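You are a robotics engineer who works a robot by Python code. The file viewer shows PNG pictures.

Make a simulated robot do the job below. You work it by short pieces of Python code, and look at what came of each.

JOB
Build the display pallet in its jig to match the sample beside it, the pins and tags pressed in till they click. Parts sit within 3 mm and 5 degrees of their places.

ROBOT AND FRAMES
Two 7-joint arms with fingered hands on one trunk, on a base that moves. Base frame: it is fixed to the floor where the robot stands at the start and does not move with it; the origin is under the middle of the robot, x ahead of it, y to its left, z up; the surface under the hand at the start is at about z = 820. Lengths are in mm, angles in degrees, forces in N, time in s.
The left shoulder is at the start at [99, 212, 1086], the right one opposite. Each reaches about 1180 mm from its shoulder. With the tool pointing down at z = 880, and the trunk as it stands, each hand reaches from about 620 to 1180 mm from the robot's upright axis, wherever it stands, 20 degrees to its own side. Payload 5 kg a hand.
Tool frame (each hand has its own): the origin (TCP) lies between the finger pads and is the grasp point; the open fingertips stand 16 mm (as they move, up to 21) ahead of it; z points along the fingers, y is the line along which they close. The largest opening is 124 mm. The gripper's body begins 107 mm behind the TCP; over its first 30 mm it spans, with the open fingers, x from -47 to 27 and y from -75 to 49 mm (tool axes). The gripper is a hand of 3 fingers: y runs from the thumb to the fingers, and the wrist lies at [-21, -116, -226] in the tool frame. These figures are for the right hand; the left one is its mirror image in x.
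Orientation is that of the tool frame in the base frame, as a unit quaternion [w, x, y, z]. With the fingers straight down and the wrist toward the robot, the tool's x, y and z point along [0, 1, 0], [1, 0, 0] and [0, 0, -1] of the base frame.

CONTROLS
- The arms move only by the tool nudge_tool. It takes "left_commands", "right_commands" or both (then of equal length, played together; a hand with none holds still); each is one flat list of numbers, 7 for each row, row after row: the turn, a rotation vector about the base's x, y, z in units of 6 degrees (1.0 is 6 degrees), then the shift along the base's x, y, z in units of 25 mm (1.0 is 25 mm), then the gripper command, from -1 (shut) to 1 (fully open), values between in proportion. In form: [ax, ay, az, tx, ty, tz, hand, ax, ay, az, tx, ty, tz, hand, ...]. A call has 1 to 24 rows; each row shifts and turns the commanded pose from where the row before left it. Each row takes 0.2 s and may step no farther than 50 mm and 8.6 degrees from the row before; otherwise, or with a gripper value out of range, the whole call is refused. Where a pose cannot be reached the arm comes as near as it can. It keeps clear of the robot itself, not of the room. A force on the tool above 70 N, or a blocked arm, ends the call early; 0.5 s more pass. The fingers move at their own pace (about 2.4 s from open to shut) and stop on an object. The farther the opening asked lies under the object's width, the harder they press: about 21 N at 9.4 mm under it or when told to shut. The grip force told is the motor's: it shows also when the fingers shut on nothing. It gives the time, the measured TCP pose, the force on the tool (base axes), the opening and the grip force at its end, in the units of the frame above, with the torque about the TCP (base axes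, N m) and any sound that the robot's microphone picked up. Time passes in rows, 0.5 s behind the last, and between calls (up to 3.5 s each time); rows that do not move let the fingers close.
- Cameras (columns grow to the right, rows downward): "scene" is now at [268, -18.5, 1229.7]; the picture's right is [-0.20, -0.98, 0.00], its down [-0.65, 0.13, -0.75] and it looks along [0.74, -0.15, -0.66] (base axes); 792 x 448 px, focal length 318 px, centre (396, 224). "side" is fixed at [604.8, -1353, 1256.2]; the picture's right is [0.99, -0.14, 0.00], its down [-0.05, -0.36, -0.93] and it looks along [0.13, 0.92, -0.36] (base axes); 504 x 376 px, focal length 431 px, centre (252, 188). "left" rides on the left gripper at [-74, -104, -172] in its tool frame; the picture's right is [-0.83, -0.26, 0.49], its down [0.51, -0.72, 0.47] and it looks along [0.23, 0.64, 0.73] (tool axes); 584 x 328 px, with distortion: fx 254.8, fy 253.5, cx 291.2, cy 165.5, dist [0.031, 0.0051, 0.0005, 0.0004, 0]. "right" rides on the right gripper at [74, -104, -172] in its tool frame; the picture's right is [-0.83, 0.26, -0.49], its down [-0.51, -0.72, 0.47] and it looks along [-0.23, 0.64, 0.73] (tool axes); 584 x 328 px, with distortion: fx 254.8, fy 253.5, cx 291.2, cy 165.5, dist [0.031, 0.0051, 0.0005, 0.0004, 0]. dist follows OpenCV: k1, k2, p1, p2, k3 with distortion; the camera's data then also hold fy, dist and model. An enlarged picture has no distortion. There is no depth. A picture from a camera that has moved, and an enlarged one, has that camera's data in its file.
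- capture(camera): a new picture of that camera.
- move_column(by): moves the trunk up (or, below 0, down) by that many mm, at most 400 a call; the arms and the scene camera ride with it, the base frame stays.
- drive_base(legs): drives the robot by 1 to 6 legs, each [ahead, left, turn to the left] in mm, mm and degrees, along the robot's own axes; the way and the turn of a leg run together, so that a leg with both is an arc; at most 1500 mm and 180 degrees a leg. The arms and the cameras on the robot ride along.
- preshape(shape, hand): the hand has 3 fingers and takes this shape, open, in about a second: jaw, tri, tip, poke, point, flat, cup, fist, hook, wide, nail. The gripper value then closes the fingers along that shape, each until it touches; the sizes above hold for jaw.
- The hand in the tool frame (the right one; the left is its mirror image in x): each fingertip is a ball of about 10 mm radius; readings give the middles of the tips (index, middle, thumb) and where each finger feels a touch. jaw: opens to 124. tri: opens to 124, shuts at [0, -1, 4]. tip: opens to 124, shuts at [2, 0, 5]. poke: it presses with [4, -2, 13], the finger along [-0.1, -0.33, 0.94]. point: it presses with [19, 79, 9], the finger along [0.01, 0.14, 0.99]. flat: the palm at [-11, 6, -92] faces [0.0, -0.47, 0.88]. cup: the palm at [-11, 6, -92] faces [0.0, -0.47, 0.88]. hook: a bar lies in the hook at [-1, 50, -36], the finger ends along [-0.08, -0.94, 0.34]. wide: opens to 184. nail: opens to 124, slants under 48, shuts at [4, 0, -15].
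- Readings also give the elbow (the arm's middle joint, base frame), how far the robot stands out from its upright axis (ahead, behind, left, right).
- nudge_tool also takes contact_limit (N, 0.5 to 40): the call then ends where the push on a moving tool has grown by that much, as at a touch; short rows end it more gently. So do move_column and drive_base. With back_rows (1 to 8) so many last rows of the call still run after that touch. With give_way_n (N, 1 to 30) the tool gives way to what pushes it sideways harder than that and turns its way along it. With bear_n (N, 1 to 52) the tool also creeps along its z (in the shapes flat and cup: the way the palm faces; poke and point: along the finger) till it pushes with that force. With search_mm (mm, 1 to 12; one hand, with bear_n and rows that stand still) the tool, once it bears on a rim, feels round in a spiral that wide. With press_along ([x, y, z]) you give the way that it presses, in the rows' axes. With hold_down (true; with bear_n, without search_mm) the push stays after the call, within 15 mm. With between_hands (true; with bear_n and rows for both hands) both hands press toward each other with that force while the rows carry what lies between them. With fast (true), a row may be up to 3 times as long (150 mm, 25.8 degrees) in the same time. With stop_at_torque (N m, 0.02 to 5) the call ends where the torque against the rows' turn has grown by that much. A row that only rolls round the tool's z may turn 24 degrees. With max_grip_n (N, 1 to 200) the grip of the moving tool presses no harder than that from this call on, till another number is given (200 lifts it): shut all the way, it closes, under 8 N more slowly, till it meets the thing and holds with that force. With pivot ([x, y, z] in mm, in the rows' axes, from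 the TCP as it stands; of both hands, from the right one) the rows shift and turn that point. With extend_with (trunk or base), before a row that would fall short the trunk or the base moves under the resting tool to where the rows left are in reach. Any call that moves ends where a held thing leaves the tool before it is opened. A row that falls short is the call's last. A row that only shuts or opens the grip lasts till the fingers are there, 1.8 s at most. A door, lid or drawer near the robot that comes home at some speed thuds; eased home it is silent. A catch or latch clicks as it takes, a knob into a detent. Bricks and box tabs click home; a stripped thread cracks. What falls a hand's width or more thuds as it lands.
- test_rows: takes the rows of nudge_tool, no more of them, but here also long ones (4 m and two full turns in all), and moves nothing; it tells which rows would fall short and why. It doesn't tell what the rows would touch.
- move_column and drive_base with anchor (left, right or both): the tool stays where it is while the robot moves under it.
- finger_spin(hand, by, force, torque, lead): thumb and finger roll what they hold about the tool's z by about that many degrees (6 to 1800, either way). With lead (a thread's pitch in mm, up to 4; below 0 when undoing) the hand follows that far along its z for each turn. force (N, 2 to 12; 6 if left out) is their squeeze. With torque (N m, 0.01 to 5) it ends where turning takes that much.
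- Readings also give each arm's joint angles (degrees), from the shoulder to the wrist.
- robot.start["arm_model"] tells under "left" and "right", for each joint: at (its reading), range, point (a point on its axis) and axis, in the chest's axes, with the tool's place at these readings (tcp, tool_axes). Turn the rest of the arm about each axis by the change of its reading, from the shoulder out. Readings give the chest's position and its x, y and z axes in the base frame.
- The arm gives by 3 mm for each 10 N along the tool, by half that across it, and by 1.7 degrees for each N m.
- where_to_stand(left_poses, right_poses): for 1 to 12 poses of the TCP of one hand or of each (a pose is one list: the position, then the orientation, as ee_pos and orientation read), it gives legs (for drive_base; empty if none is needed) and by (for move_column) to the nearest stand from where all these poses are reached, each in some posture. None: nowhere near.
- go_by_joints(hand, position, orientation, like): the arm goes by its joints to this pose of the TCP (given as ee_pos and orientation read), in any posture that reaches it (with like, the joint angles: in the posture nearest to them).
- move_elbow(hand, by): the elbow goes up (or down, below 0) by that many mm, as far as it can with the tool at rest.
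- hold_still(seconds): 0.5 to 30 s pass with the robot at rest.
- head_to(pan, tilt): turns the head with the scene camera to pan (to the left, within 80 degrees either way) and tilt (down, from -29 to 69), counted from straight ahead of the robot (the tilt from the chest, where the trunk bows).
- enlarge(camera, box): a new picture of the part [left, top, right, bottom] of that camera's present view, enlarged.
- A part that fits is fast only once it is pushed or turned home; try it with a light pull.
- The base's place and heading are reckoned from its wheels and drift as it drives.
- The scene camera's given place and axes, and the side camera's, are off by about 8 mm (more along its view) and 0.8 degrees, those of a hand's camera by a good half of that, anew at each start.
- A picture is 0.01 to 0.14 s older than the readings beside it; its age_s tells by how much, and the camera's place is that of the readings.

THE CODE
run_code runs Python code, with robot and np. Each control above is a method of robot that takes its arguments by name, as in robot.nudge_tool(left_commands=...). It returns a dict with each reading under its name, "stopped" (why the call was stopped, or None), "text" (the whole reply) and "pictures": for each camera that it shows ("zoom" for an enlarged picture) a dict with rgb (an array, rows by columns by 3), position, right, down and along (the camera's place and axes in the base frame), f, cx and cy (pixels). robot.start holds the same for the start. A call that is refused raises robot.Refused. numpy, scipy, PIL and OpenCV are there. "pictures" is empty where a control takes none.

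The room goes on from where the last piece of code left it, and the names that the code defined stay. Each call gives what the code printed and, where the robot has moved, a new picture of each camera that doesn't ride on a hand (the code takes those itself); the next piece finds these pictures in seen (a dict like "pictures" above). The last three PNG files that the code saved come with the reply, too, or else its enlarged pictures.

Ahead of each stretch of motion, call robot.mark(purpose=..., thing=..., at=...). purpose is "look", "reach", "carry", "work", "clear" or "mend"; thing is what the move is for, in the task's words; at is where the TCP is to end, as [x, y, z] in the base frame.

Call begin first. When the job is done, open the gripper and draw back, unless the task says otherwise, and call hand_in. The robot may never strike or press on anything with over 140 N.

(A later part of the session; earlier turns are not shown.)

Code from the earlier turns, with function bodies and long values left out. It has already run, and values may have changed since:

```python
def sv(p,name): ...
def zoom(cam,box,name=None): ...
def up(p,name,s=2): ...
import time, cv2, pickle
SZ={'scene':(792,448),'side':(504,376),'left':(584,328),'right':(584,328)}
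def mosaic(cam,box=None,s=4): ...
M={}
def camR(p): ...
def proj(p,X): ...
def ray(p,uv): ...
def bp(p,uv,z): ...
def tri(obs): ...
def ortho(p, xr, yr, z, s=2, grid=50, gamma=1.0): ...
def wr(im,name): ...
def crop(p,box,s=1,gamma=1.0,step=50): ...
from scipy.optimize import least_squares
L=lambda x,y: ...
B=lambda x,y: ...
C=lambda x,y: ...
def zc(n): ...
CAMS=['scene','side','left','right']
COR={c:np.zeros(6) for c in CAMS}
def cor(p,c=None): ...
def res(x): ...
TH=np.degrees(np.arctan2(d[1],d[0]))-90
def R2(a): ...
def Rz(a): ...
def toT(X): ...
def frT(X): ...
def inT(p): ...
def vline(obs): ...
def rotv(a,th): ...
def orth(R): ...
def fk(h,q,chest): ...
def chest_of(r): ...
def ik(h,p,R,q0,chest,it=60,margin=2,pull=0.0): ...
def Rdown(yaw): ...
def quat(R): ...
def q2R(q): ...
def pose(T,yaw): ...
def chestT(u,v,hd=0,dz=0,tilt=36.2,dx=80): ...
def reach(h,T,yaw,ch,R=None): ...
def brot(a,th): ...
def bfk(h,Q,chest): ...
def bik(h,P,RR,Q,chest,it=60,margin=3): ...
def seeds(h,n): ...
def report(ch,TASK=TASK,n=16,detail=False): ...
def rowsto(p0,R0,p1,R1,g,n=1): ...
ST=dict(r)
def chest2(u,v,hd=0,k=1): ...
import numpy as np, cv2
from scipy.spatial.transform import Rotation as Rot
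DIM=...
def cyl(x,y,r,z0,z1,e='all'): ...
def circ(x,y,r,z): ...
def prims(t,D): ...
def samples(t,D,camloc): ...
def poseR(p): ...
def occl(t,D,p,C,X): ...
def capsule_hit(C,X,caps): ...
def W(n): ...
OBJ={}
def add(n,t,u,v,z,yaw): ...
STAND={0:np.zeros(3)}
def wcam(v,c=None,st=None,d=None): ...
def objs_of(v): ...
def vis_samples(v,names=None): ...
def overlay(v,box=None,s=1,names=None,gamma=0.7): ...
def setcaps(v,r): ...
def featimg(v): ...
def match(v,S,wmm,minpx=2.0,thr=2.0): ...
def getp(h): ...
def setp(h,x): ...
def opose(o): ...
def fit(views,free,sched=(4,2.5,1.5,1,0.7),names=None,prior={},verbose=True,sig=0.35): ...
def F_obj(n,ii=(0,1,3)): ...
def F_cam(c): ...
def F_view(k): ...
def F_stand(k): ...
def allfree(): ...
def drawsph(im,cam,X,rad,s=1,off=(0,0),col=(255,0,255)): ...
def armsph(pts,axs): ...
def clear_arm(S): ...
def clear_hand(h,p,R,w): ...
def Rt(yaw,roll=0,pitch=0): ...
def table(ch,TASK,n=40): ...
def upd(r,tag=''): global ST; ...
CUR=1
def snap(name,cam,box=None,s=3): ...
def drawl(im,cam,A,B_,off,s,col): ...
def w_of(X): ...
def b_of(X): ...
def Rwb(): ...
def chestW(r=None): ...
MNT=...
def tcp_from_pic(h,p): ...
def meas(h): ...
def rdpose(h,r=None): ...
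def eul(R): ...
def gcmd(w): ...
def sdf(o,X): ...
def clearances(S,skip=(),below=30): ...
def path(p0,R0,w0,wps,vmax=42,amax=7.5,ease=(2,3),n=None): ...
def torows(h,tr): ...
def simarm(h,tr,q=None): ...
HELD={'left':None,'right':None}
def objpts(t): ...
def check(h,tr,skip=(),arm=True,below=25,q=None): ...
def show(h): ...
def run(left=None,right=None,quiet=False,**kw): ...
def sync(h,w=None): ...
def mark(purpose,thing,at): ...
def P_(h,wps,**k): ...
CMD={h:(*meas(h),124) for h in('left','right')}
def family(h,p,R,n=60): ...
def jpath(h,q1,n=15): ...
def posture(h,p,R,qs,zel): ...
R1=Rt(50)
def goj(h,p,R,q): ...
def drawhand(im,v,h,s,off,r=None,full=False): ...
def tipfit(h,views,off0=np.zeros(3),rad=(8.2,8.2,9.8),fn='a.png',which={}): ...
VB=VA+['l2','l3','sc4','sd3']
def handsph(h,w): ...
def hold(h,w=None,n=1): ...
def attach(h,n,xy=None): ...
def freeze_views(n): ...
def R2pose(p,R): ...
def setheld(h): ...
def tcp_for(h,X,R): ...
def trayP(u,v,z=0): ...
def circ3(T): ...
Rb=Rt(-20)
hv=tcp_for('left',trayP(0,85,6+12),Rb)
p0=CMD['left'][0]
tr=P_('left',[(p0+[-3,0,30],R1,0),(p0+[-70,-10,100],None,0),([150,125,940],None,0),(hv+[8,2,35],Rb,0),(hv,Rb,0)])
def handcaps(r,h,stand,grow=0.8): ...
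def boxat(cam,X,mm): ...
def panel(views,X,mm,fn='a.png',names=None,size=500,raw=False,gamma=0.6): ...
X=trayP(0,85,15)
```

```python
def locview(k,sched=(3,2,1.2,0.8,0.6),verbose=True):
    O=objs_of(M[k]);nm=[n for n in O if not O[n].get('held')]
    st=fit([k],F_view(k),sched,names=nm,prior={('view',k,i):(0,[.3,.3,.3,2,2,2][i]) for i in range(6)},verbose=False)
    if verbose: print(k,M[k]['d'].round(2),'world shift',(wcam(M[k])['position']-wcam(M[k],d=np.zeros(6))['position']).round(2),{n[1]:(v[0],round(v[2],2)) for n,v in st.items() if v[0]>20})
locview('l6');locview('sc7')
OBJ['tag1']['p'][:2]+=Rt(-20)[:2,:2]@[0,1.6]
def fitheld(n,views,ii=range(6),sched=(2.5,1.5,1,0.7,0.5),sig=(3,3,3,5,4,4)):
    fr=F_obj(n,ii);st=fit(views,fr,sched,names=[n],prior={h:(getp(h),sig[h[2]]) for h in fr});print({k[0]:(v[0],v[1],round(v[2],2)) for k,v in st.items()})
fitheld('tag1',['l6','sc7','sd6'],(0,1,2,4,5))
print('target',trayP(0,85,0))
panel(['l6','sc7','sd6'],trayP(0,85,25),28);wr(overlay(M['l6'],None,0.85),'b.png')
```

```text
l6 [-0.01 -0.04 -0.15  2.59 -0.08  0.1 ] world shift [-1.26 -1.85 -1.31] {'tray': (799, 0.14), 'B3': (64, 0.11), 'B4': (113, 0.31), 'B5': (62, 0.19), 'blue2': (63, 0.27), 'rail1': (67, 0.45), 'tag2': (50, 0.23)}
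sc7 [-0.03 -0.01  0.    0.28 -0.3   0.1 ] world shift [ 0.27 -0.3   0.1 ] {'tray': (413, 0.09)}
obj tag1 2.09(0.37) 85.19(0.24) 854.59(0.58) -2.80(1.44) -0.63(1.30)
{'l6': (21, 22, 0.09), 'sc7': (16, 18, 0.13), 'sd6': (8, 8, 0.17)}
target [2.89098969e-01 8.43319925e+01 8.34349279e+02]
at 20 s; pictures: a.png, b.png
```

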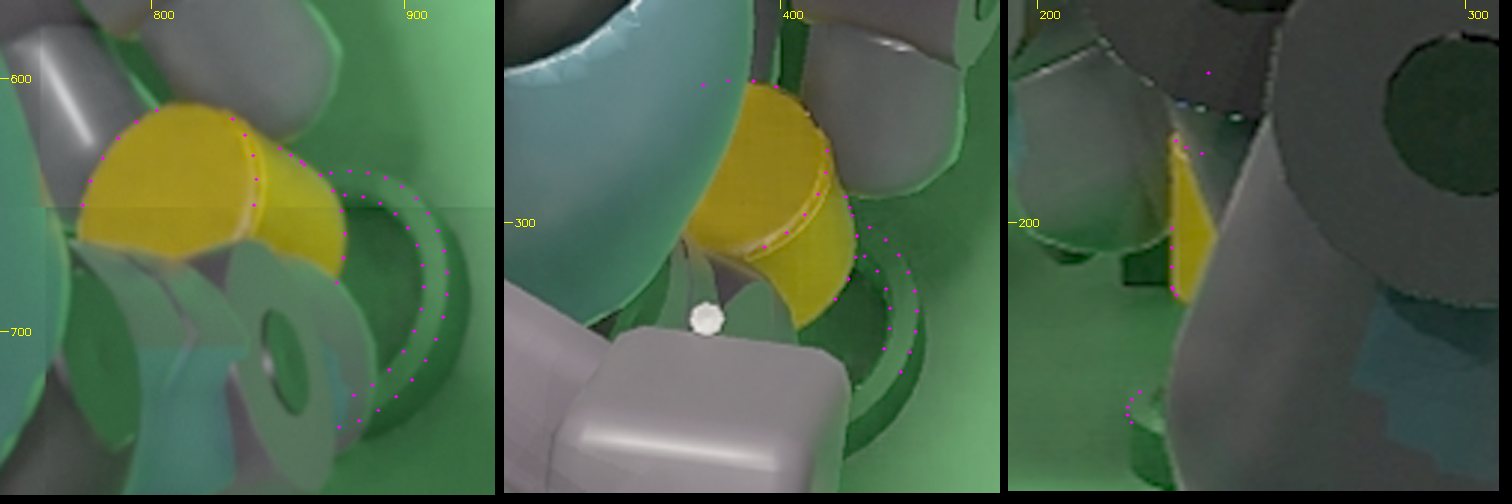

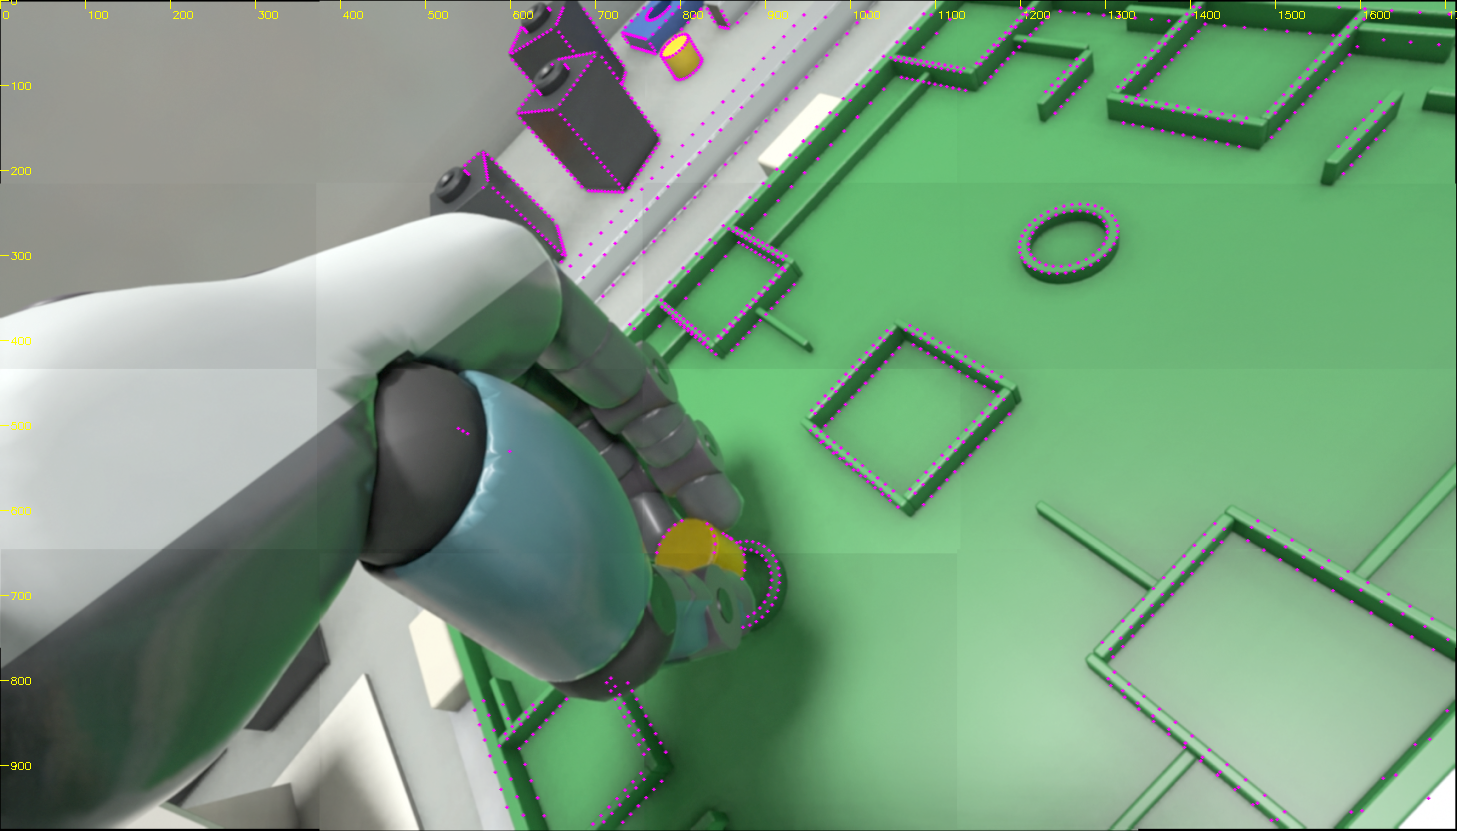

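```python
def steps(h,ds,w=None,R=None,start=None):
    p,R0,w0=start or CMD[h];out=[]
    for d in ds: p=p+np.array(d,float);out.append((p,R0 if R is None else R,w0 if w is None else w))
    return out
tr=steps('left',[(-1.1,-0.6,-4),(-0.7,-0.4,-4),(0,0,-3)]+[(0,0,-1.6)]*7)
r=run(left=tr,contact_limit=4)
snap('l7','left',None,3);snap('sc8','scene',boxat('scene',X,110),6);snap('sd7','side',boxat('side',X,110),6)
locview('l7');locview('sc8')
OBJ['tag1']['p'][:3]+=meas('left')[0]-tcp_from_pic('left',M['l6'])[0]
fitheld('tag1',['l7','sc8','sd7'],(0,1,2,4,5))
panel(['l7','sc8','sd7'],trayP(0,85,10),28)
```

```text
+ {'left_touch': [[-3.8, 9.5, 4.4], [10.8, 11.5, 7.3], [1.6, -11.5, 3.1]], "left joints allow a turn about the tool's z of": [250.0, -90.0], 'stopped in row 10 (left hand)': "the force on the tool changed by as much as was asked; the commanded pose now lies on the row's line, as far along as the tool got"}
STOPPED stopped in row 10 (left hand): the force on the tool changed by as much as was asked; the commanded pose now lies on the row's line, as far along as the tool got
left t=22.8 at [6.3000e-01 8.1790e+01 8.5657e+02] [-19.77   0.03   0.2 ] cam-cmd [3.42 2.23 6.9 ] [0.09 0.18 0.23] rd-cmd [ 1.  -0.7  3.9]
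   F [ 0.  -0.2  2. ] T [ 0.03 -0.   -0.03] w 16.2 gf 12.4 tips [[-7.9, 15.8, 5.2], [14.5, 17.0, 3.6], [-0.6, -19.7, 3.1]] q [90.5, 56.7, -98.3, 136.0, 26.0, -66.4, 73.2] elbow [-190.  561. 1168.] chest z 1292.0
l7 [ 0.06  0.04 -0.03  2.69  0.61 -0.81] world shift [-2.28 -1.43 -1.01] {'tray': (723, 0.15), 'B3': (66, 0.12), 'B4': (113, 0.29), 'B5': (49, 0.27), 'blue2': (34, 0.16), 'rail1': (58, 0.39), 'tag2': (49, 0.22)}
sc8 [-0.03 -0.01  0.01  0.33 -0.2   0.05] world shift [ 0.16 -0.34  0.08] {'tray': (401, 0.09)}
obj tag1 0.96(1.21) 83.91(0.36) 838.92(1.57) -3.97(1.64) -1.76(1.34)
{'l7': (19, 21, 0.12), 'sc8': (17, 19, 0.12)}
at 23 s; pictures: scene, side, a.png
```

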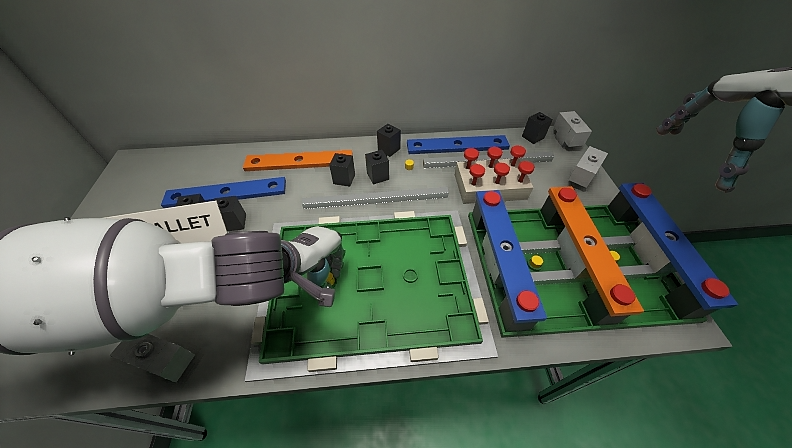

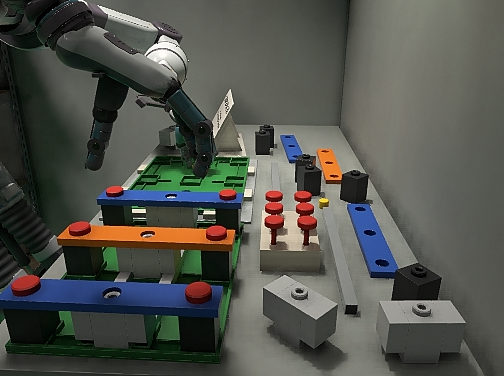

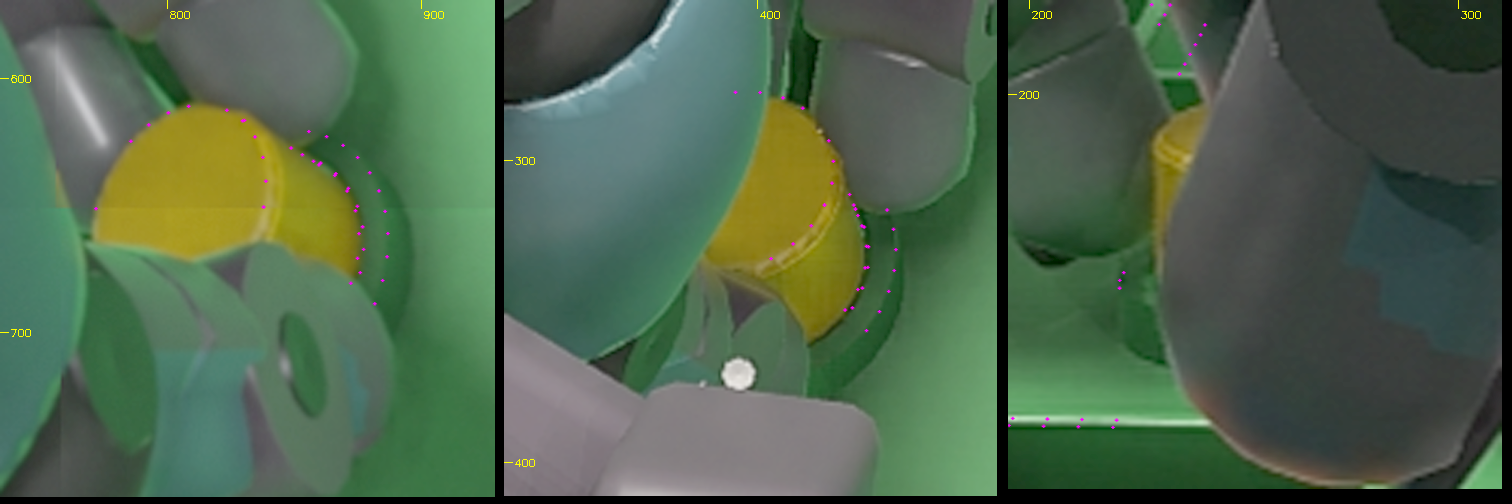

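```python
snap('l7z','left',boxat('left',trayP(0,85,10),22),6)
M['l7z']['d']=M['l7']['d']
panel(['l7z','sc8','sd7'],trayP(0,85,10),20,raw=True,gamma=0.5)
panel(['l7z','sc8','sd7'],trayP(0,85,10),20,fn='b.png',gamma=0.5)
```

```text
at 23 s; pictures: a.png, b.png
```

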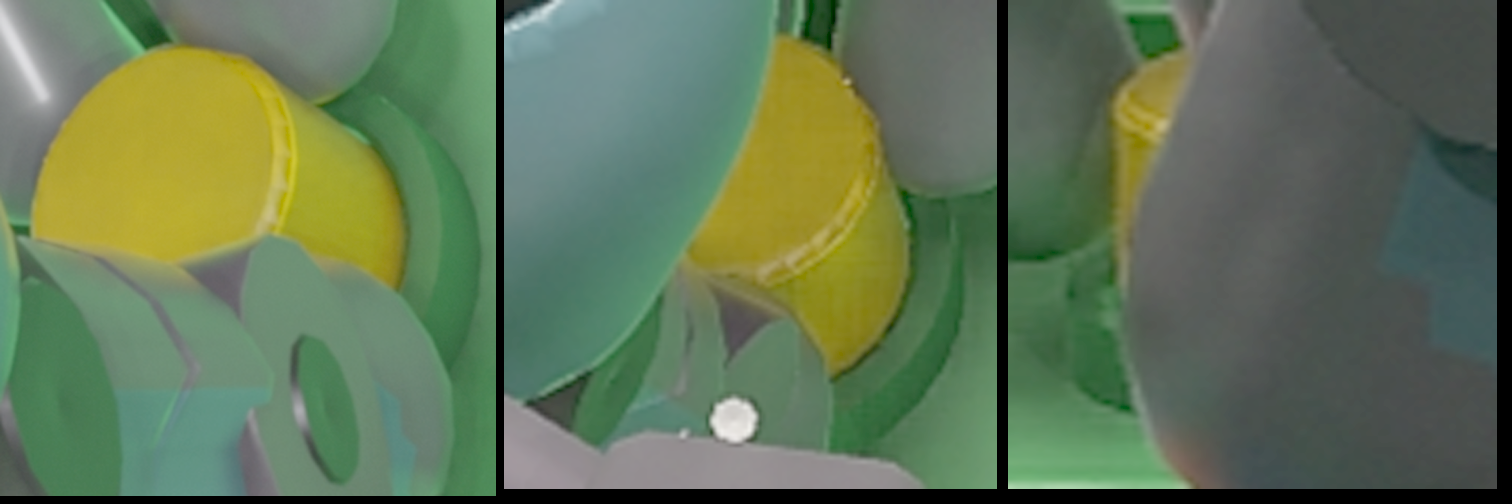

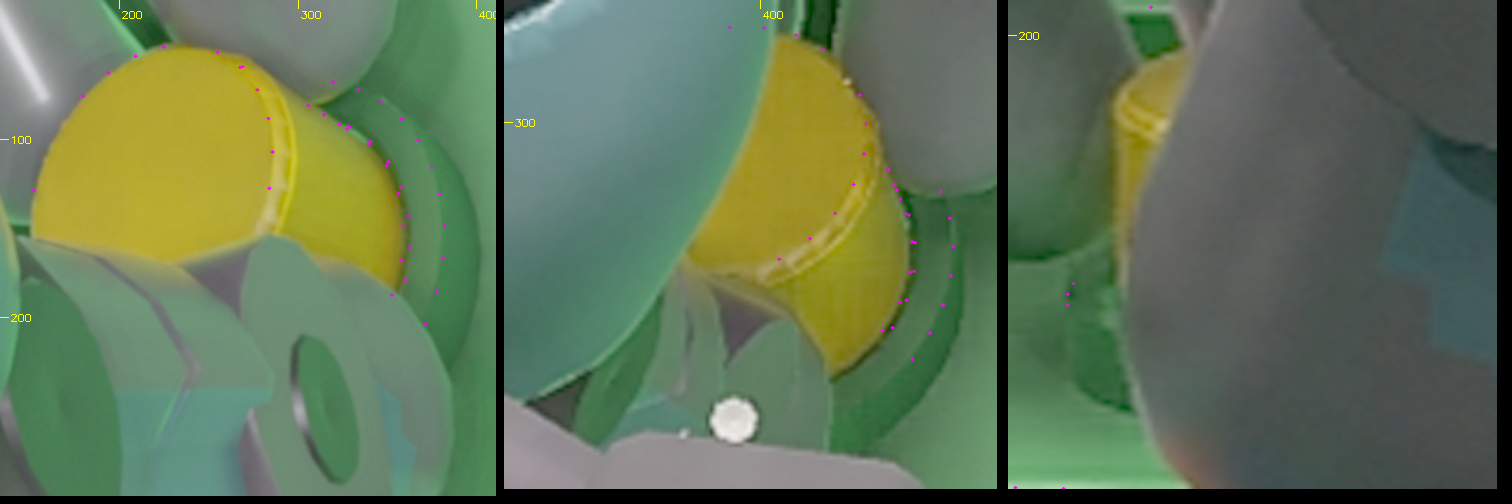

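```python
sync('left');mark('work','tag',CMD['left'][0]+[0,0,-5])
r=run(left=hold('left',0,3),bear_n=12,search_mm=2,max_grip_n=200)
def look(tag,h,X,mm=110,s=3):
    snap(h[0]+tag,h,None,s);snap('sc'+tag,'scene',boxat('scene',X,mm),6);snap('sd'+tag,'side',boxat('side',X,mm),6)
    return [h[0]+tag,'sc'+tag,'sd'+tag]
V=look('9','left',X);locview(V[0])
panel(V,trayP(0,85,10),28,raw=True)
```

```text
+ {'left_mean force': [-0.61, -0.02, 5.12], 'left_touch': [[-2.8, 8.2, 3.9], [12.0, 11.3, 4.2], [1.9, -10.2, 4.0]], 'right_mean force': [-0.02, 0.0, 0.01], "left joints allow a turn about the tool's z of": [250.0, -90.0], 'the left tool went since the first touch': [-1.3, -1.2, 1.3]}
left t=39.8 at [ -2.5   79.26 855.86] [-19.98   0.02   0.04] cam-cmd [-3.13 -2.53 -0.71] [-0.06 -0.15 -0.2 ] rd-cmd [-2.9 -3.2 -1.8]
   F [1.5 1.7 0.1] T [ 0.03 -0.03  0.  ] w 13.0 gf 21.2 tips [[-8.6, 12.5, 4.1], [16.1, 16.4, 3.6], [-0.7, -17.9, 3.2]] q [87.6, 56.8, -95.3, 136.3, 25.7, -67.4, 71.9] elbow [-197.  565. 1156.] chest z 1292.0
l9 [-0.03 -0.06 -0.1   1.15 -0.19 -0.5 ] world shift [-0.85 -0.93 -0.11] {'tray': (726, 0.14), 'B3': (58, 0.13), 'B4': (116, 0.3), 'B5': (51, 0.23), 'blue2': (41, 0.21), 'rail1': (59, 0.48), 'tag2': (49, 0.27)}
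at 40 s; pictures: scene, side, a.png
```

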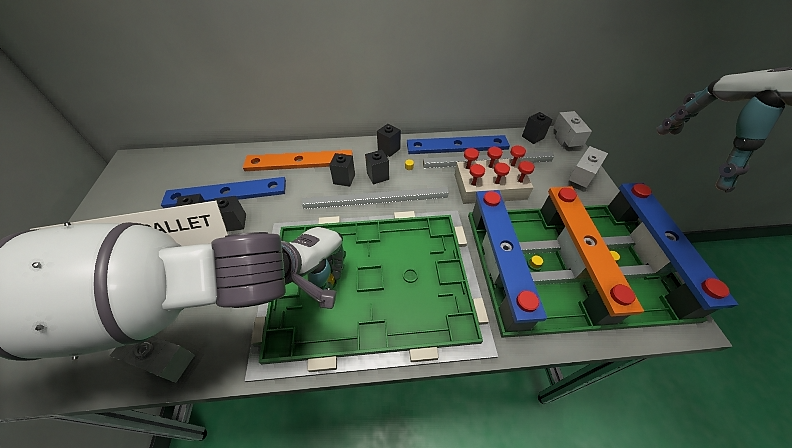

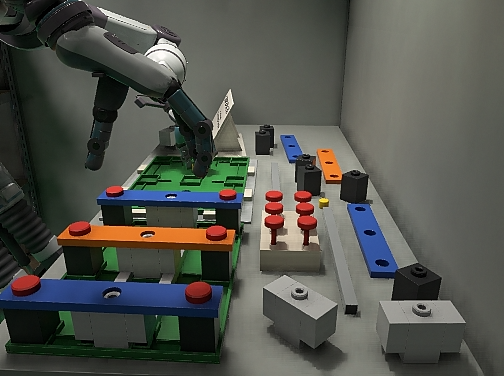

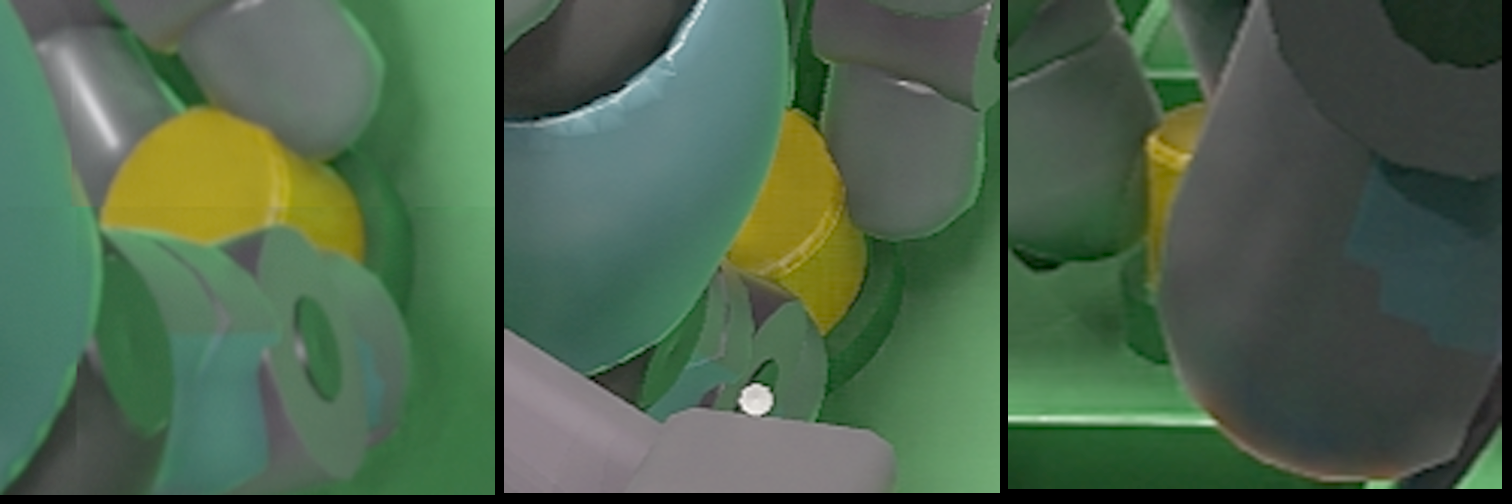

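```python
locview(V[1]);fitheld('tag1',V,(0,1,2,4,5))
sync('left')
tr=steps('left',[(1,1,0),(1,1,0),(0,0,0),(0,0,0),(0,0,0)])
r=run(left=tr,bear_n=25)
V=look('10','left',X);locview(V[0])
panel(V,trayP(0,85,10),28,raw=True)
```

```text
sc9 [-0.01  0.    0.02  0.2  -0.1  -0.02] world shift [ 0.05 -0.2   0.08] {'tray': (393, 0.1)}
obj tag1 0.56(1.42) 83.87(0.42) 838.56(1.89) -3.23(2.07) -1.81(2.06)
{'l9': (11, 12, 0.14), 'sc9': (9, 11, 0.11)}
  + {'left_mean force': [-2.18, -1.22, 21.17], 'left_touch': [[-4.0, 7.5, 4.1], [12.3, 11.0, 9.2], [1.1, -10.4, 3.1]], 'right_mean force': [-0.16, 0.03, -0.11], "left joints allow a turn about the tool's z of": [250.0, -90.0]}
left t=41.0 at [3.0000e-02 7.8640e+01 8.5319e+02] [-20.12   0.36  -0.78] cam-cmd [ 0.53 -2.63 -2.66] [ 0.04 -0.88 -0.14] rd-cmd [-0.  -3.5 -4.2]
   F [-2.9 -0.7 24. ] T [ 0.16 -0.31  0.01] w 14.4 gf 20.4 tips [[-9.5, 11.7, 4.8], [16.2, 14.7, 2.0], [-1.1, -17.9, 4.7]] q [86.9, 56.7, -95.2, 135.8, 24.4, -67.0, 71.8] elbow [-196.  562. 1153.] chest z 1293.7
l10 [-0.07  0.   -0.06  1.21  0.8  -0.71] world shift [-1.52 -0.25 -0.48] {'tray': (715, 0.13), 'B3': (48, 0.09), 'B4': (111, 0.28), 'B5': (53, 0.19), 'blue2': (48, 0.21), 'rail1': (60, 0.48), 'tag2': (49, 0.21)}
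at 41 s; pictures: scene, side, a.png
```

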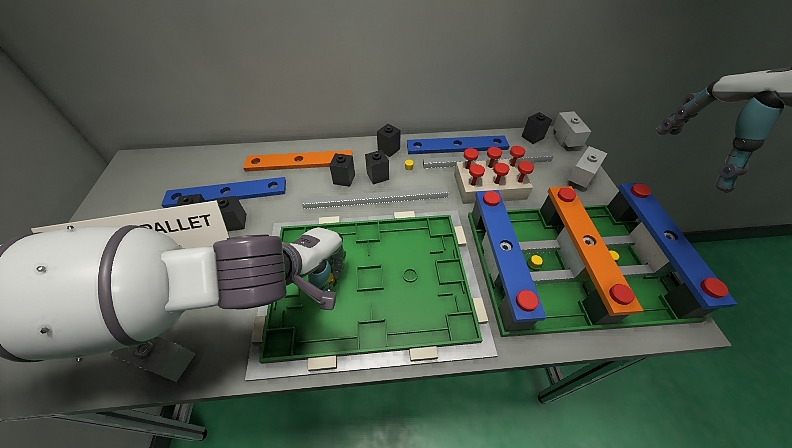

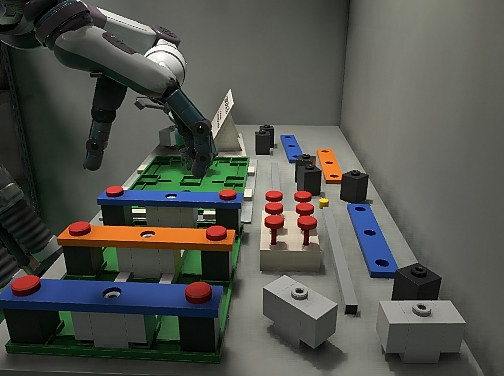

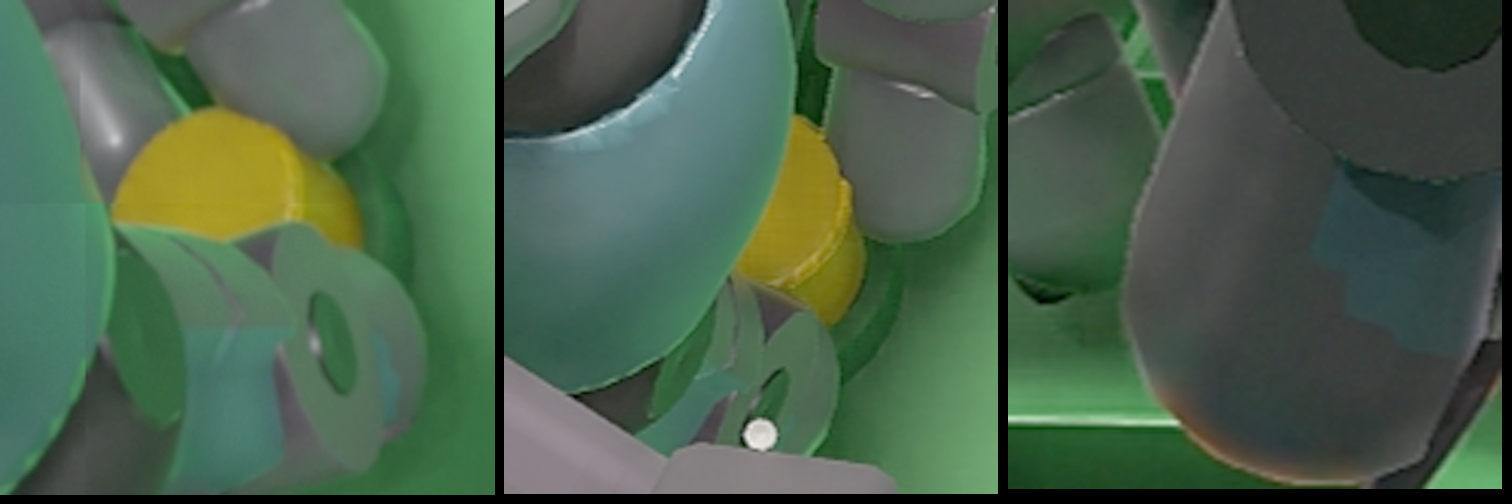

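```python
sync('left');p,R,_=CMD['left'];CMD['left']=(p-[0,0,7],Rt(-20),0)
Rb=Rt(-20);tp=trayP(0,85,0)-Rb@[3.5,2,0]
tr=steps('left',[(0,0,5)])
tr+=steps('left',[(0,0,2),(0,0,3),(0,0,9),(0,0,10)],w=34,start=tr[-1])
d=tp-tr[-1][0];d[2]=0
tr+=steps('left',[d/2+[0,0,5],d/2,(0,0,0)],w=0,start=tr[-1])
mark('work','tag',tp+[0,0,32])
r=run(left=tr)
HELD['left']=None;OBJ['tag1']['held']=False;OBJ['tag1']['p']=np.r_[trayP(0,85,1.5),0,0,0]
V=look('11','left',X);locview(V[0]);locview(V[1]);fitheld('tag1',V,(0,1,2,4,5))
panel(V,trayP(0,85,20),35)
```

```text
+ {"left joints allow a turn about the tool's z of": [250.0, -90.0]}
left t=43.0 at [ -2.12  84.41 875.54] [-20.26  -0.15   0.14] cam-cmd [ 0.67  2.68 -4.66] [-0.1   0.19 -0.26] rd-cmd [ 0.4 -0.1 -6.3]
   F [-0.8 -0.2 -0.6] T [ 0.06 -0.02  0.03] w 4.3 gf 0.1 tips [[-9.2, 10.1, 4.8], [16.0, 12.7, 5.1], [-0.1, -13.0, 4.0]] q [88.4, 58.0, -93.3, 137.6, 28.7, -67.9, 70.3] elbow [-202.  573. 1164.] chest z 1291.8
l11 [-0.09 -0.03 -0.16  2.2  -0.41 -1.32] world shift [-1.86 -1.81  0.08] {'tray': (857, 0.15), 'B3': (64, 0.14), 'B4': (111, 0.3), 'B5': (68, 0.16), 'blue2': (72, 0.27), 'rail1': (69, 0.44), 'tag2': (51, 0.31)}
sc11 [-0.03  0.01  0.    0.16 -0.15 -0.  ] world shift [ 0.11 -0.17  0.1 ] {'tray': (422, 0.11)}
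obj tag1 1.41(0.39) 84.51(0.24) 837.08(0.43) 1.74(1.10) -3.97(1.57)
{'l11': (24, 25, 0.14), 'sc11': (19, 19, 0.18), 'sd11': (9, 9, 0.14)}
at 43 s; pictures: scene, side, a.png
```

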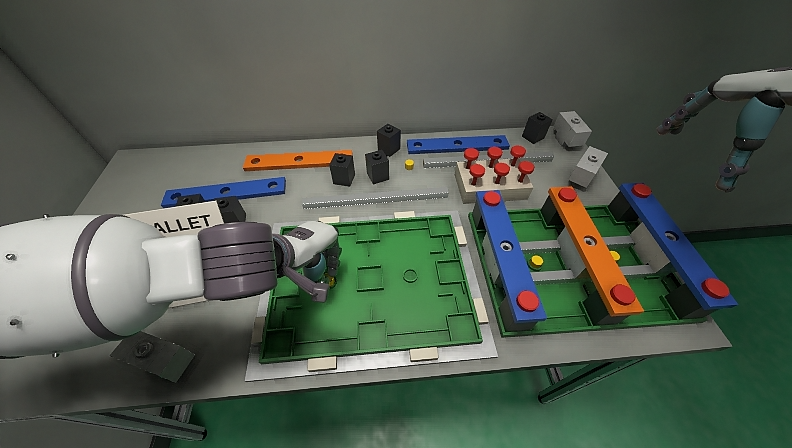

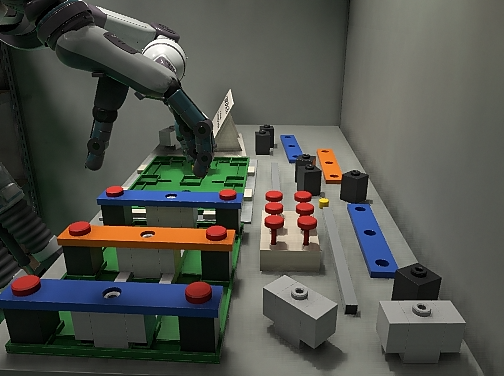

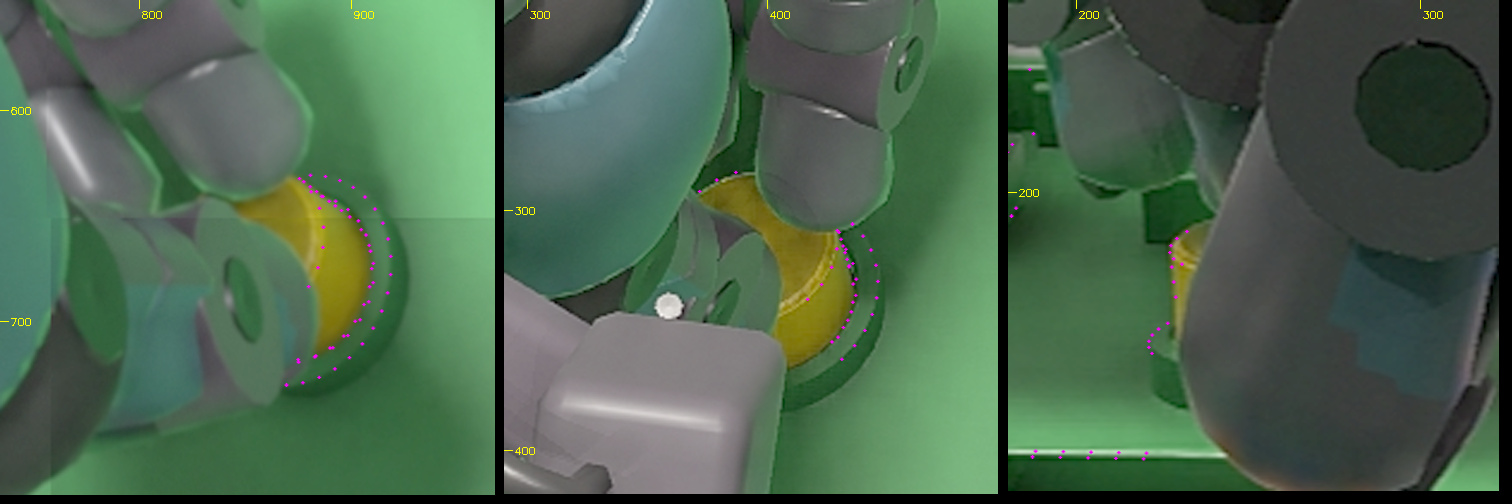

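```python
sync('left')
tr=steps('left',[(0.8,-0.6,-3),(0.4,-0.3,-3)]+[(0,0,-2.2)]*7)
r=run(left=tr,contact_limit=25)
V=look('12','left',X);locview(V[0]);locview(V[1]);OBJ['tag1']['p'][2]-=1.5;fitheld('tag1',V,(0,1,2,4,5))
panel(V,trayP(0,85,20),35)
```

```text
+ {"left joints allow a turn about the tool's z of": [250.0, -90.0], 'heard': 'snap', 'stopped in row 9 (left hand)': "the force on the tool changed by as much as was asked; the commanded pose now lies on the row's line, as far along as the tool got"}
STOPPED stopped in row 9 (left hand): the force on the tool changed by as much as was asked; the commanded pose now lies on the row's line, as far along as the tool got
left t=45.4 at [ -1.22  84.19 868.61] [-20.13  -0.48  -0.36] cam-cmd [-0.3   0.68 14.48] [-0.48 -0.35  0.13] rd-cmd [ 0.  -2.6 13.3]
   F [1.8 1.2 4.3] T [-0.01 -0.04  0.03] w 0.0 gf 21.0 tips [[-9.1, 4.9, 4.7], [14.9, 3.8, 2.5], [1.0, -5.7, 1.7]] q [87.9, 58.0, -93.7, 137.1, 27.4, -66.9, 70.7] elbow [-201.  569. 1162.] chest z 1292.5
l12 [-0.   -0.04 -0.08  1.52 -1.15 -0.91] world shift [-0.85 -1.88  0.48] {'tray': (828, 0.13), 'B3': (63, 0.12), 'B4': (112, 0.32), 'B5': (65, 0.19), 'blue2': (68, 0.27), 'rail1': (67, 0.49), 'tag2': (49, 0.28)}
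sc12 [-0.02 -0.    0.02  0.31 -0.16  0.34] world shift [ 0.31 -0.34 -0.17] {'tray': (420, 0.09)}
obj tag1 2.24(0.40) 84.51(0.27) 836.69(0.51) 3.37(1.83) -6.86(1.53)
{'l12': (19, 20, 0.18), 'sc12': (9, 9, 0.14), 'sd12': (7, 7, 0.18)}
at 45 s; pictures: scene, side, a.png
```

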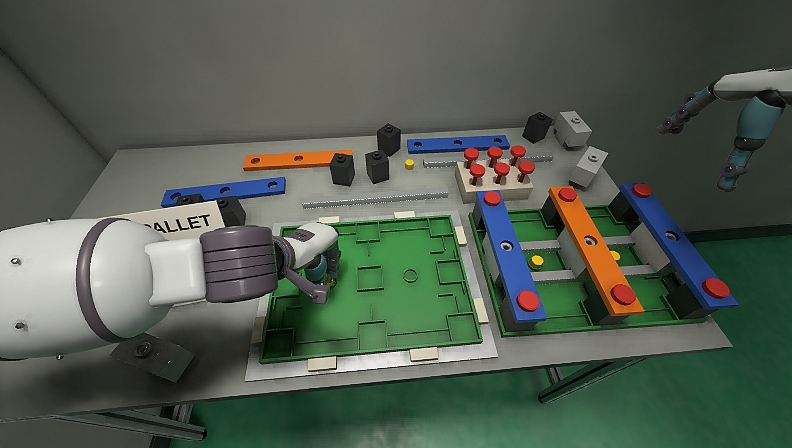

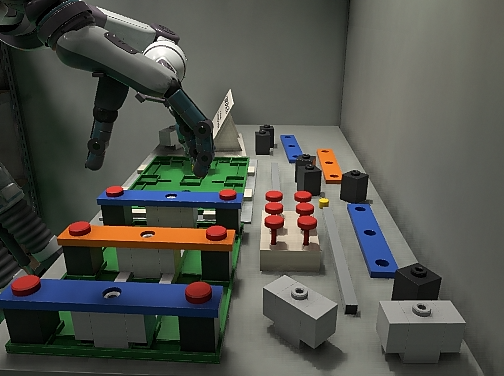

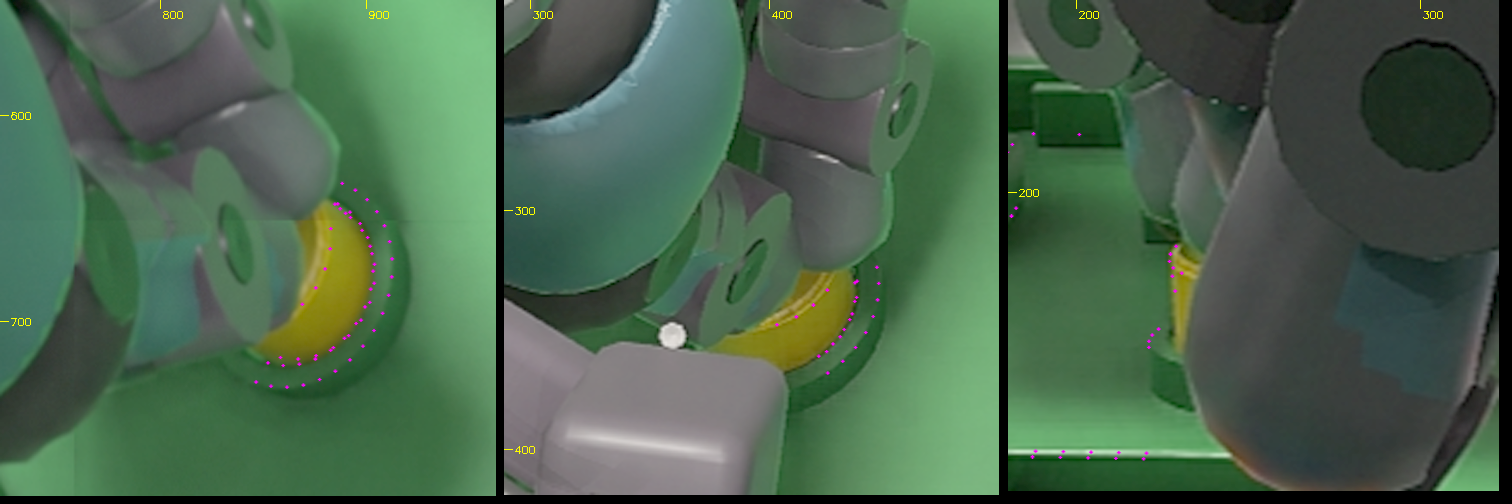

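```python
OBJ['tag1']['p']=np.r_[trayP(0,85,0),0,0,0]
p3,R3=tcp_from_pic('left',M['l3'])
for n,a,b in(('PIP',(433.6,371.4),(762,403.5)),('DIP',(415.7,430.7),(821,488)),('IP',(316.4,442.9),(869,762)),('tMCP',((1050-600)/1.4,508/1.4),(662/.85,632/.85))):
    Xx,e=tri([(wcam(M['sd3']),a),(wcam(M['l3']),b)]);print(n,(R3.T@(Xx-p3)).round(1),np.round(e,1))
pr,Rr=tcp_from_pic('right',M['r0'])
for n,a,xx in(('midDIP',(1045/1.2,537/1.2),-27),('midPIP',(1040/1.2,443/1.2),-29),('IP',(668/1.2,517/1.2),-13.5),('idxPIP',(972/1.2,447/1.2),2),('idxDIP',(1003/1.2,523/1.2),-1)):
    c=wcam(M['sideH']);o=Rr.T@(c['position']-pr);d=Rr.T@ray(c,a);print(n,(o+d*(xx-o[0])/d[0]).round(1))
# global refit with the new hand views
VC=VB+['l6','l7','l9','l11','l12','sc7','sc11']
for k in('l6','l7','l9','l11','l12','sc7','sc11'): M[k].setdefault('objs',{})['tag1']=dict(t='tag',p=OBJ['tag1']['p']+[0,0,5,0,0,0],skip=True)
fr=[h for h in allfree() if h[1]!='tag1']+F_obj('sT1',(2,))+F_obj('sT2',(2,))+[('dim','zt')]+sum([F_cam(c) for c in CAMS],[])+sum([F_view(k) for k in VC if M[k]['cam']!='side'],[])+F_stand(1)
for k in VB: M[k]['objs']['tag1']['skip']=True
t0=time.time();st=fit(VC,fr,(1.0,0.7),verbose=False);print(time.time()-t0,{k:v.round(2) for k,v in COR.items()},STAND,DIM['zt'],OBJ['tray']['p'].round(2));print({k:M[k]['d'].round(2) for k in VC})
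OBJ['tag1']['p']=np.r_[trayP(0,85,0),0,0,0]
```

```text
PIP [-20.3  51.6 -41. ] [0.1 0.1]
DIP [-18.4  41.3 -11.5] [0.6 0.6]
IP [-11.9 -43.  -20. ] [0.1 0.1]
tMCP [-15.4 -50.7 -61.7] [0. 0.]
midDIP [-27.   79.4 -18.7]
midPIP [-29.   78.3 -54.5]
IP [-13.5 -61.7 -27. ]
idxPIP [  2.   53.7 -48.3]
idxDIP [ -1.   64.5 -19.1]
47.47186899185181 {'scene': array([ 0.02,  0.08,  0.04, -9.02, -1.32, -2.99]), 'side': array([-0.86,  0.11, -0.08,  2.48, -6.67, -3.24]), 'left': array([ 0.01, -0.11,  0.21,  2.94, -0.73, -2.9 ]), 'right': array([-0.08,  0.39,  0.25,  3.07,  3.14,  6.25])} {0: array([0., 0., 0.]), 1: array([ 0.78835378, -2.59356106, -0.0478883 ])} 822.879579753467 [ 1.3500e+00 -1.3400e+00  8.3456e+02  1.8000e-01  0.0000e+00  0.0000e+00]
{'sc0': array([-0.  , -0.01, -0.01,  0.35, -0.22,  0.33]), 'sc1': array([-0.01, -0.01, -0.01, -0.16,  0.28, -0.19]), 'sc2': array([-0.01, -0.02, -0.01, -0.11,  0.2 , -0.17]), 'side0': array([0., 0., 0., 0., 0., 0.]), 'r0': array([ 0.06,  0.01, -0.01,  0.21,  0.22, -0.53]), 'l0': array([-0.03, -0.02,  0.05, -0.29, -0.3 , -0.05]), 'sc3': array([-0.  ,  0.02,  0.  , -0.12, -0.19, -0.03]), 'l1': array([ 0.01, -0.03,  0.05, -0.57,  0.46,  0.07]), 'r1': array([-0.07,  0.02,  0.03,  0.02,  0.02,  0.68]), 'l2': array([ 0.06, -0.01,  0.03, -0.11, -0.26,  0.18]), 'l3': array([-0.01,  0.03,  0.01,  0.19,  0.29,  0.01]), 'sc4': array([ 0.02,  0.02,  0.01, -0.18,  0.02, -0.02]), 'sd3': array([0., 0., 0., 0., 0., 0.]), 'l6': array([-0.01,  0.01, -0.07,  0.67,  0.07,  0.62]), 'l7': array([ 0.05,  0.07,  0.05,  0.86,  0.71, -0.23]), 'l9': array([-0.02, -0.04, -0.02, -0.63,  0.02,  0.13]), 'l11': array([-0.07, -0.01, -0.09,  0.39, -0.15, -0.59]), 'l12': array([ 0.02, -0.  , -0.01, -0.29, -0.89, -0.21]), 'sc7': array([ 0.01, -0.  ,  0.01, -0.01, -0.09,  0.04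]), 'sc11': array([-0.  ,  0.01,  0.01,  0.03, -0.03,  0.02])}
at 45 s; pictures: none, as the robot has not moved
```

```python
def handsph(h,w):
    sx=1 if h=='right' else -1;o=np.clip(w/124,0,1);S=[]
    def cap(a,b,r):
        a=np.array(a,float);b=np.array(b,float)
        for s in np.linspace(0,1,int(np.linalg.norm(b-a)/(0.7*r))+2):S.append([*(a+s*(b-a)),r])
    for tx,kx,py in((8.3,11,42),(-15.8,-19,46)):
        t=np.array([tx*sx,9+w/2,5]);dip=t+[0,14-6*o,-16-4*o];pip=np.array([(tx+kx)/2*sx,py+(78-py)*o,-39-12*o]);mcp=[kx*sx,33,-99.]
        cap(t,dip,9.3);cap(dip-[3,0,0],dip+[3,0,0],10);cap(dip,pip,11);cap(pip,mcp,13)
    t=np.array([0,-11-w/2,4]);ip=t+[0,-16+18*o,-24];mcp=[3*sx,-46-13*o,-62.]
    cap(t,ip,11.3);cap(ip-[4,0,0],ip+[4,0,0],12);cap(ip,mcp,13);cap(mcp,[0,-49,-120.],21)
    for x in(5,-20):cap([x*sx,25,-110.],[(x*0.8-8)*sx,-72,-160.],24)
    cap([-21*sx,-88,-185.],[-21*sx,-116,-226.],42);cap([76*sx,-110,-180],[30*sx,-104,-185],20)
    return np.array(S)
def dshift(k): return wcam(M[k])['position']-wcam(M[k],d=np.zeros(6))['position']
def truepose(k):
    v=M[k];h=v['cam'];c0=wcam(v,d=np.zeros(6));c1=wcam(v);p,R=tcp_from_pic(h,v);dR=camR(c1).T@camR(c0)
    return c1['position']+dR@(p-c0['position']),dR@R
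def tipfit(h,views,off0=np.zeros(3),rad=(9,9,11),fn='a.png',which={}):
    p,R=truepose(views[0]);tips=np.array(M[views[0]]['rd'][h+'_fingertips']);off=np.array(off0,float);rad=np.array(rad,float)
    def sil(cam,j,off,rr):
        X=p+R@(tips[j]+off);d=X-cam['position'];Ld=np.linalg.norm(d);d/=Ld
        ax=R@np.array([0,-0.6 if j<2 else 0.4,0.8]);a=ax-d*(ax@d);a/=np.linalg.norm(a);b=np.cross(d,a);th=np.linspace(-1.7,1.7,30)
        N=np.outer(np.cos(th),a)+np.outer(np.sin(th),b);return X+rr*N,np.cross(d,N)
    for w in(2.5,2,1.5,1,0.8):
        A=[];e=[]
        for k in views:
            v=M[k];cam=wcam(v)
            for j in which.get(k,(0,1,2)):
                P,T=sil(cam,j,off,rad[j]);uv=proj(cam,P);t=proj(cam,P+.1*T)-uv;t/=np.linalg.norm(t,axis=1)[:,None];n=np.c_[-t[:,1],t[:,0]];sc=cam['f']/((P-cam['position'])@cam['along'])
                ok,o,wt=match(v,dict(uv=uv,n=n,t=t,scale=sc),w);J=np.zeros((len(P),3))
                for i in range(3): J[:,i]=((proj(cam,sil(cam,j,off+np.eye(3)[i]*.01,rad[j])[0])-uv)*n).sum(1)/.01
                A.append((J/sc[:,None])[ok]);e.append((o/sc)[ok])
        A=np.concatenate(A);e=np.concatenate(e);off+=least_squares(lambda x:np.r_[A@x-e,0.3*x],np.zeros(3),loss='cauchy',f_scale=w/3).x
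    print('tip offset (tool)',off.round(2),'world',(R@off).round(2));ims=[]
    for k in views:
        v=M[k];cam=wcam(v);c=proj(cam,p+R@[0,0,5]);s_=cam['f']/((p-cam['position'])@cam['along']);hw=int(65*s_);bx=[int(c[0]-hw),int(c[1]-hw),int(c[0]+hw),int(c[1]+hw)];bx=[max(0,x) for x in bx];s=500/(2*hw)
        im=crop(v,bx,s,0.6,0).copy()
        for j in range(3): drawsph(im,cam,p+R@(tips[j]+off),rad[j],s,bx[:2],(0,255,0))
        ims.append(cv2.copyMakeBorder(im,0,510-im.shape[0],0,510-im.shape[1],0))
    wr(np.hstack(ims),fn);return off
off=tipfit('left',['l3','sc4','sd3'],which={'l3':(0,1)})
MNT['left']=(MNT['left'][0]-off,MNT['left'][1]);print(MNT['left'][0])
for k in('l2','l3','l6','l12'): print(k,truepose(k)[0].round(1),eul(truepose(k)[1]),(truepose(k)[0]-rdpose('left',M[k]['rd'])[0]).round(1))
def gpose(h,n,yaw,hc,R=None,x0=3):
    R=Rt(yaw) if R is None else R;o=OBJ[n]
    return o['p'][:3]+[0,0,hc]-R@[x0 if h=='left' else -x0,0,4.7],R
p,R=truepose('l12');CMD['left']=(p-[0,0,1.5],Rt(-20),0)
g,R=gpose('left','B2',OBJ['B2']['p'][3],56)
tr=P_('left',[(p+[3,0,35],None,0),([120,150,935],None,64),(g+[5,-70,55],R,64),(g+[0,0,42],R,64)])
check('left',tr+path(*tr[-1],[(g,R,64)]))
```

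```text
tip offset (tool) [-1.64  0.32 -0.57] world [ 1.46 -0.81  0.56]
[ -73.97121338 -104.05457062 -167.74225171]
l2 [ 405.7  170.  1022.8] [ 4.996e+01  1.200e-01 -4.000e-02] [0.2 0.2 1.8]
l3 [446.7 187.7 919.2] [49.94  0.07  0.05] [0.8 0.7 1.7]
l6 [4.000e-01 8.070e+01 8.719e+02] [-19.85   0.     0.26] [0.2 0.7 2.4]
l12 [ -1.5  81.6 869.9] [-20.11  -0.48  -0.37] [-0.1  1.2  2.5]
left 16 rows; hand {'tag1': 3.7, 'B2': 7.9, 'tray': 15.9, 'sign': 21.0} end width 64
  arm {'sign': 54.7} err 0.0 q [ 92.  67. -87. 112.  43. -58.  64.] elbow [-254.  610. 1208.]
  other arm 509
  test: every row is in reach
at 45 s; pictures: scene, side, a.png
```

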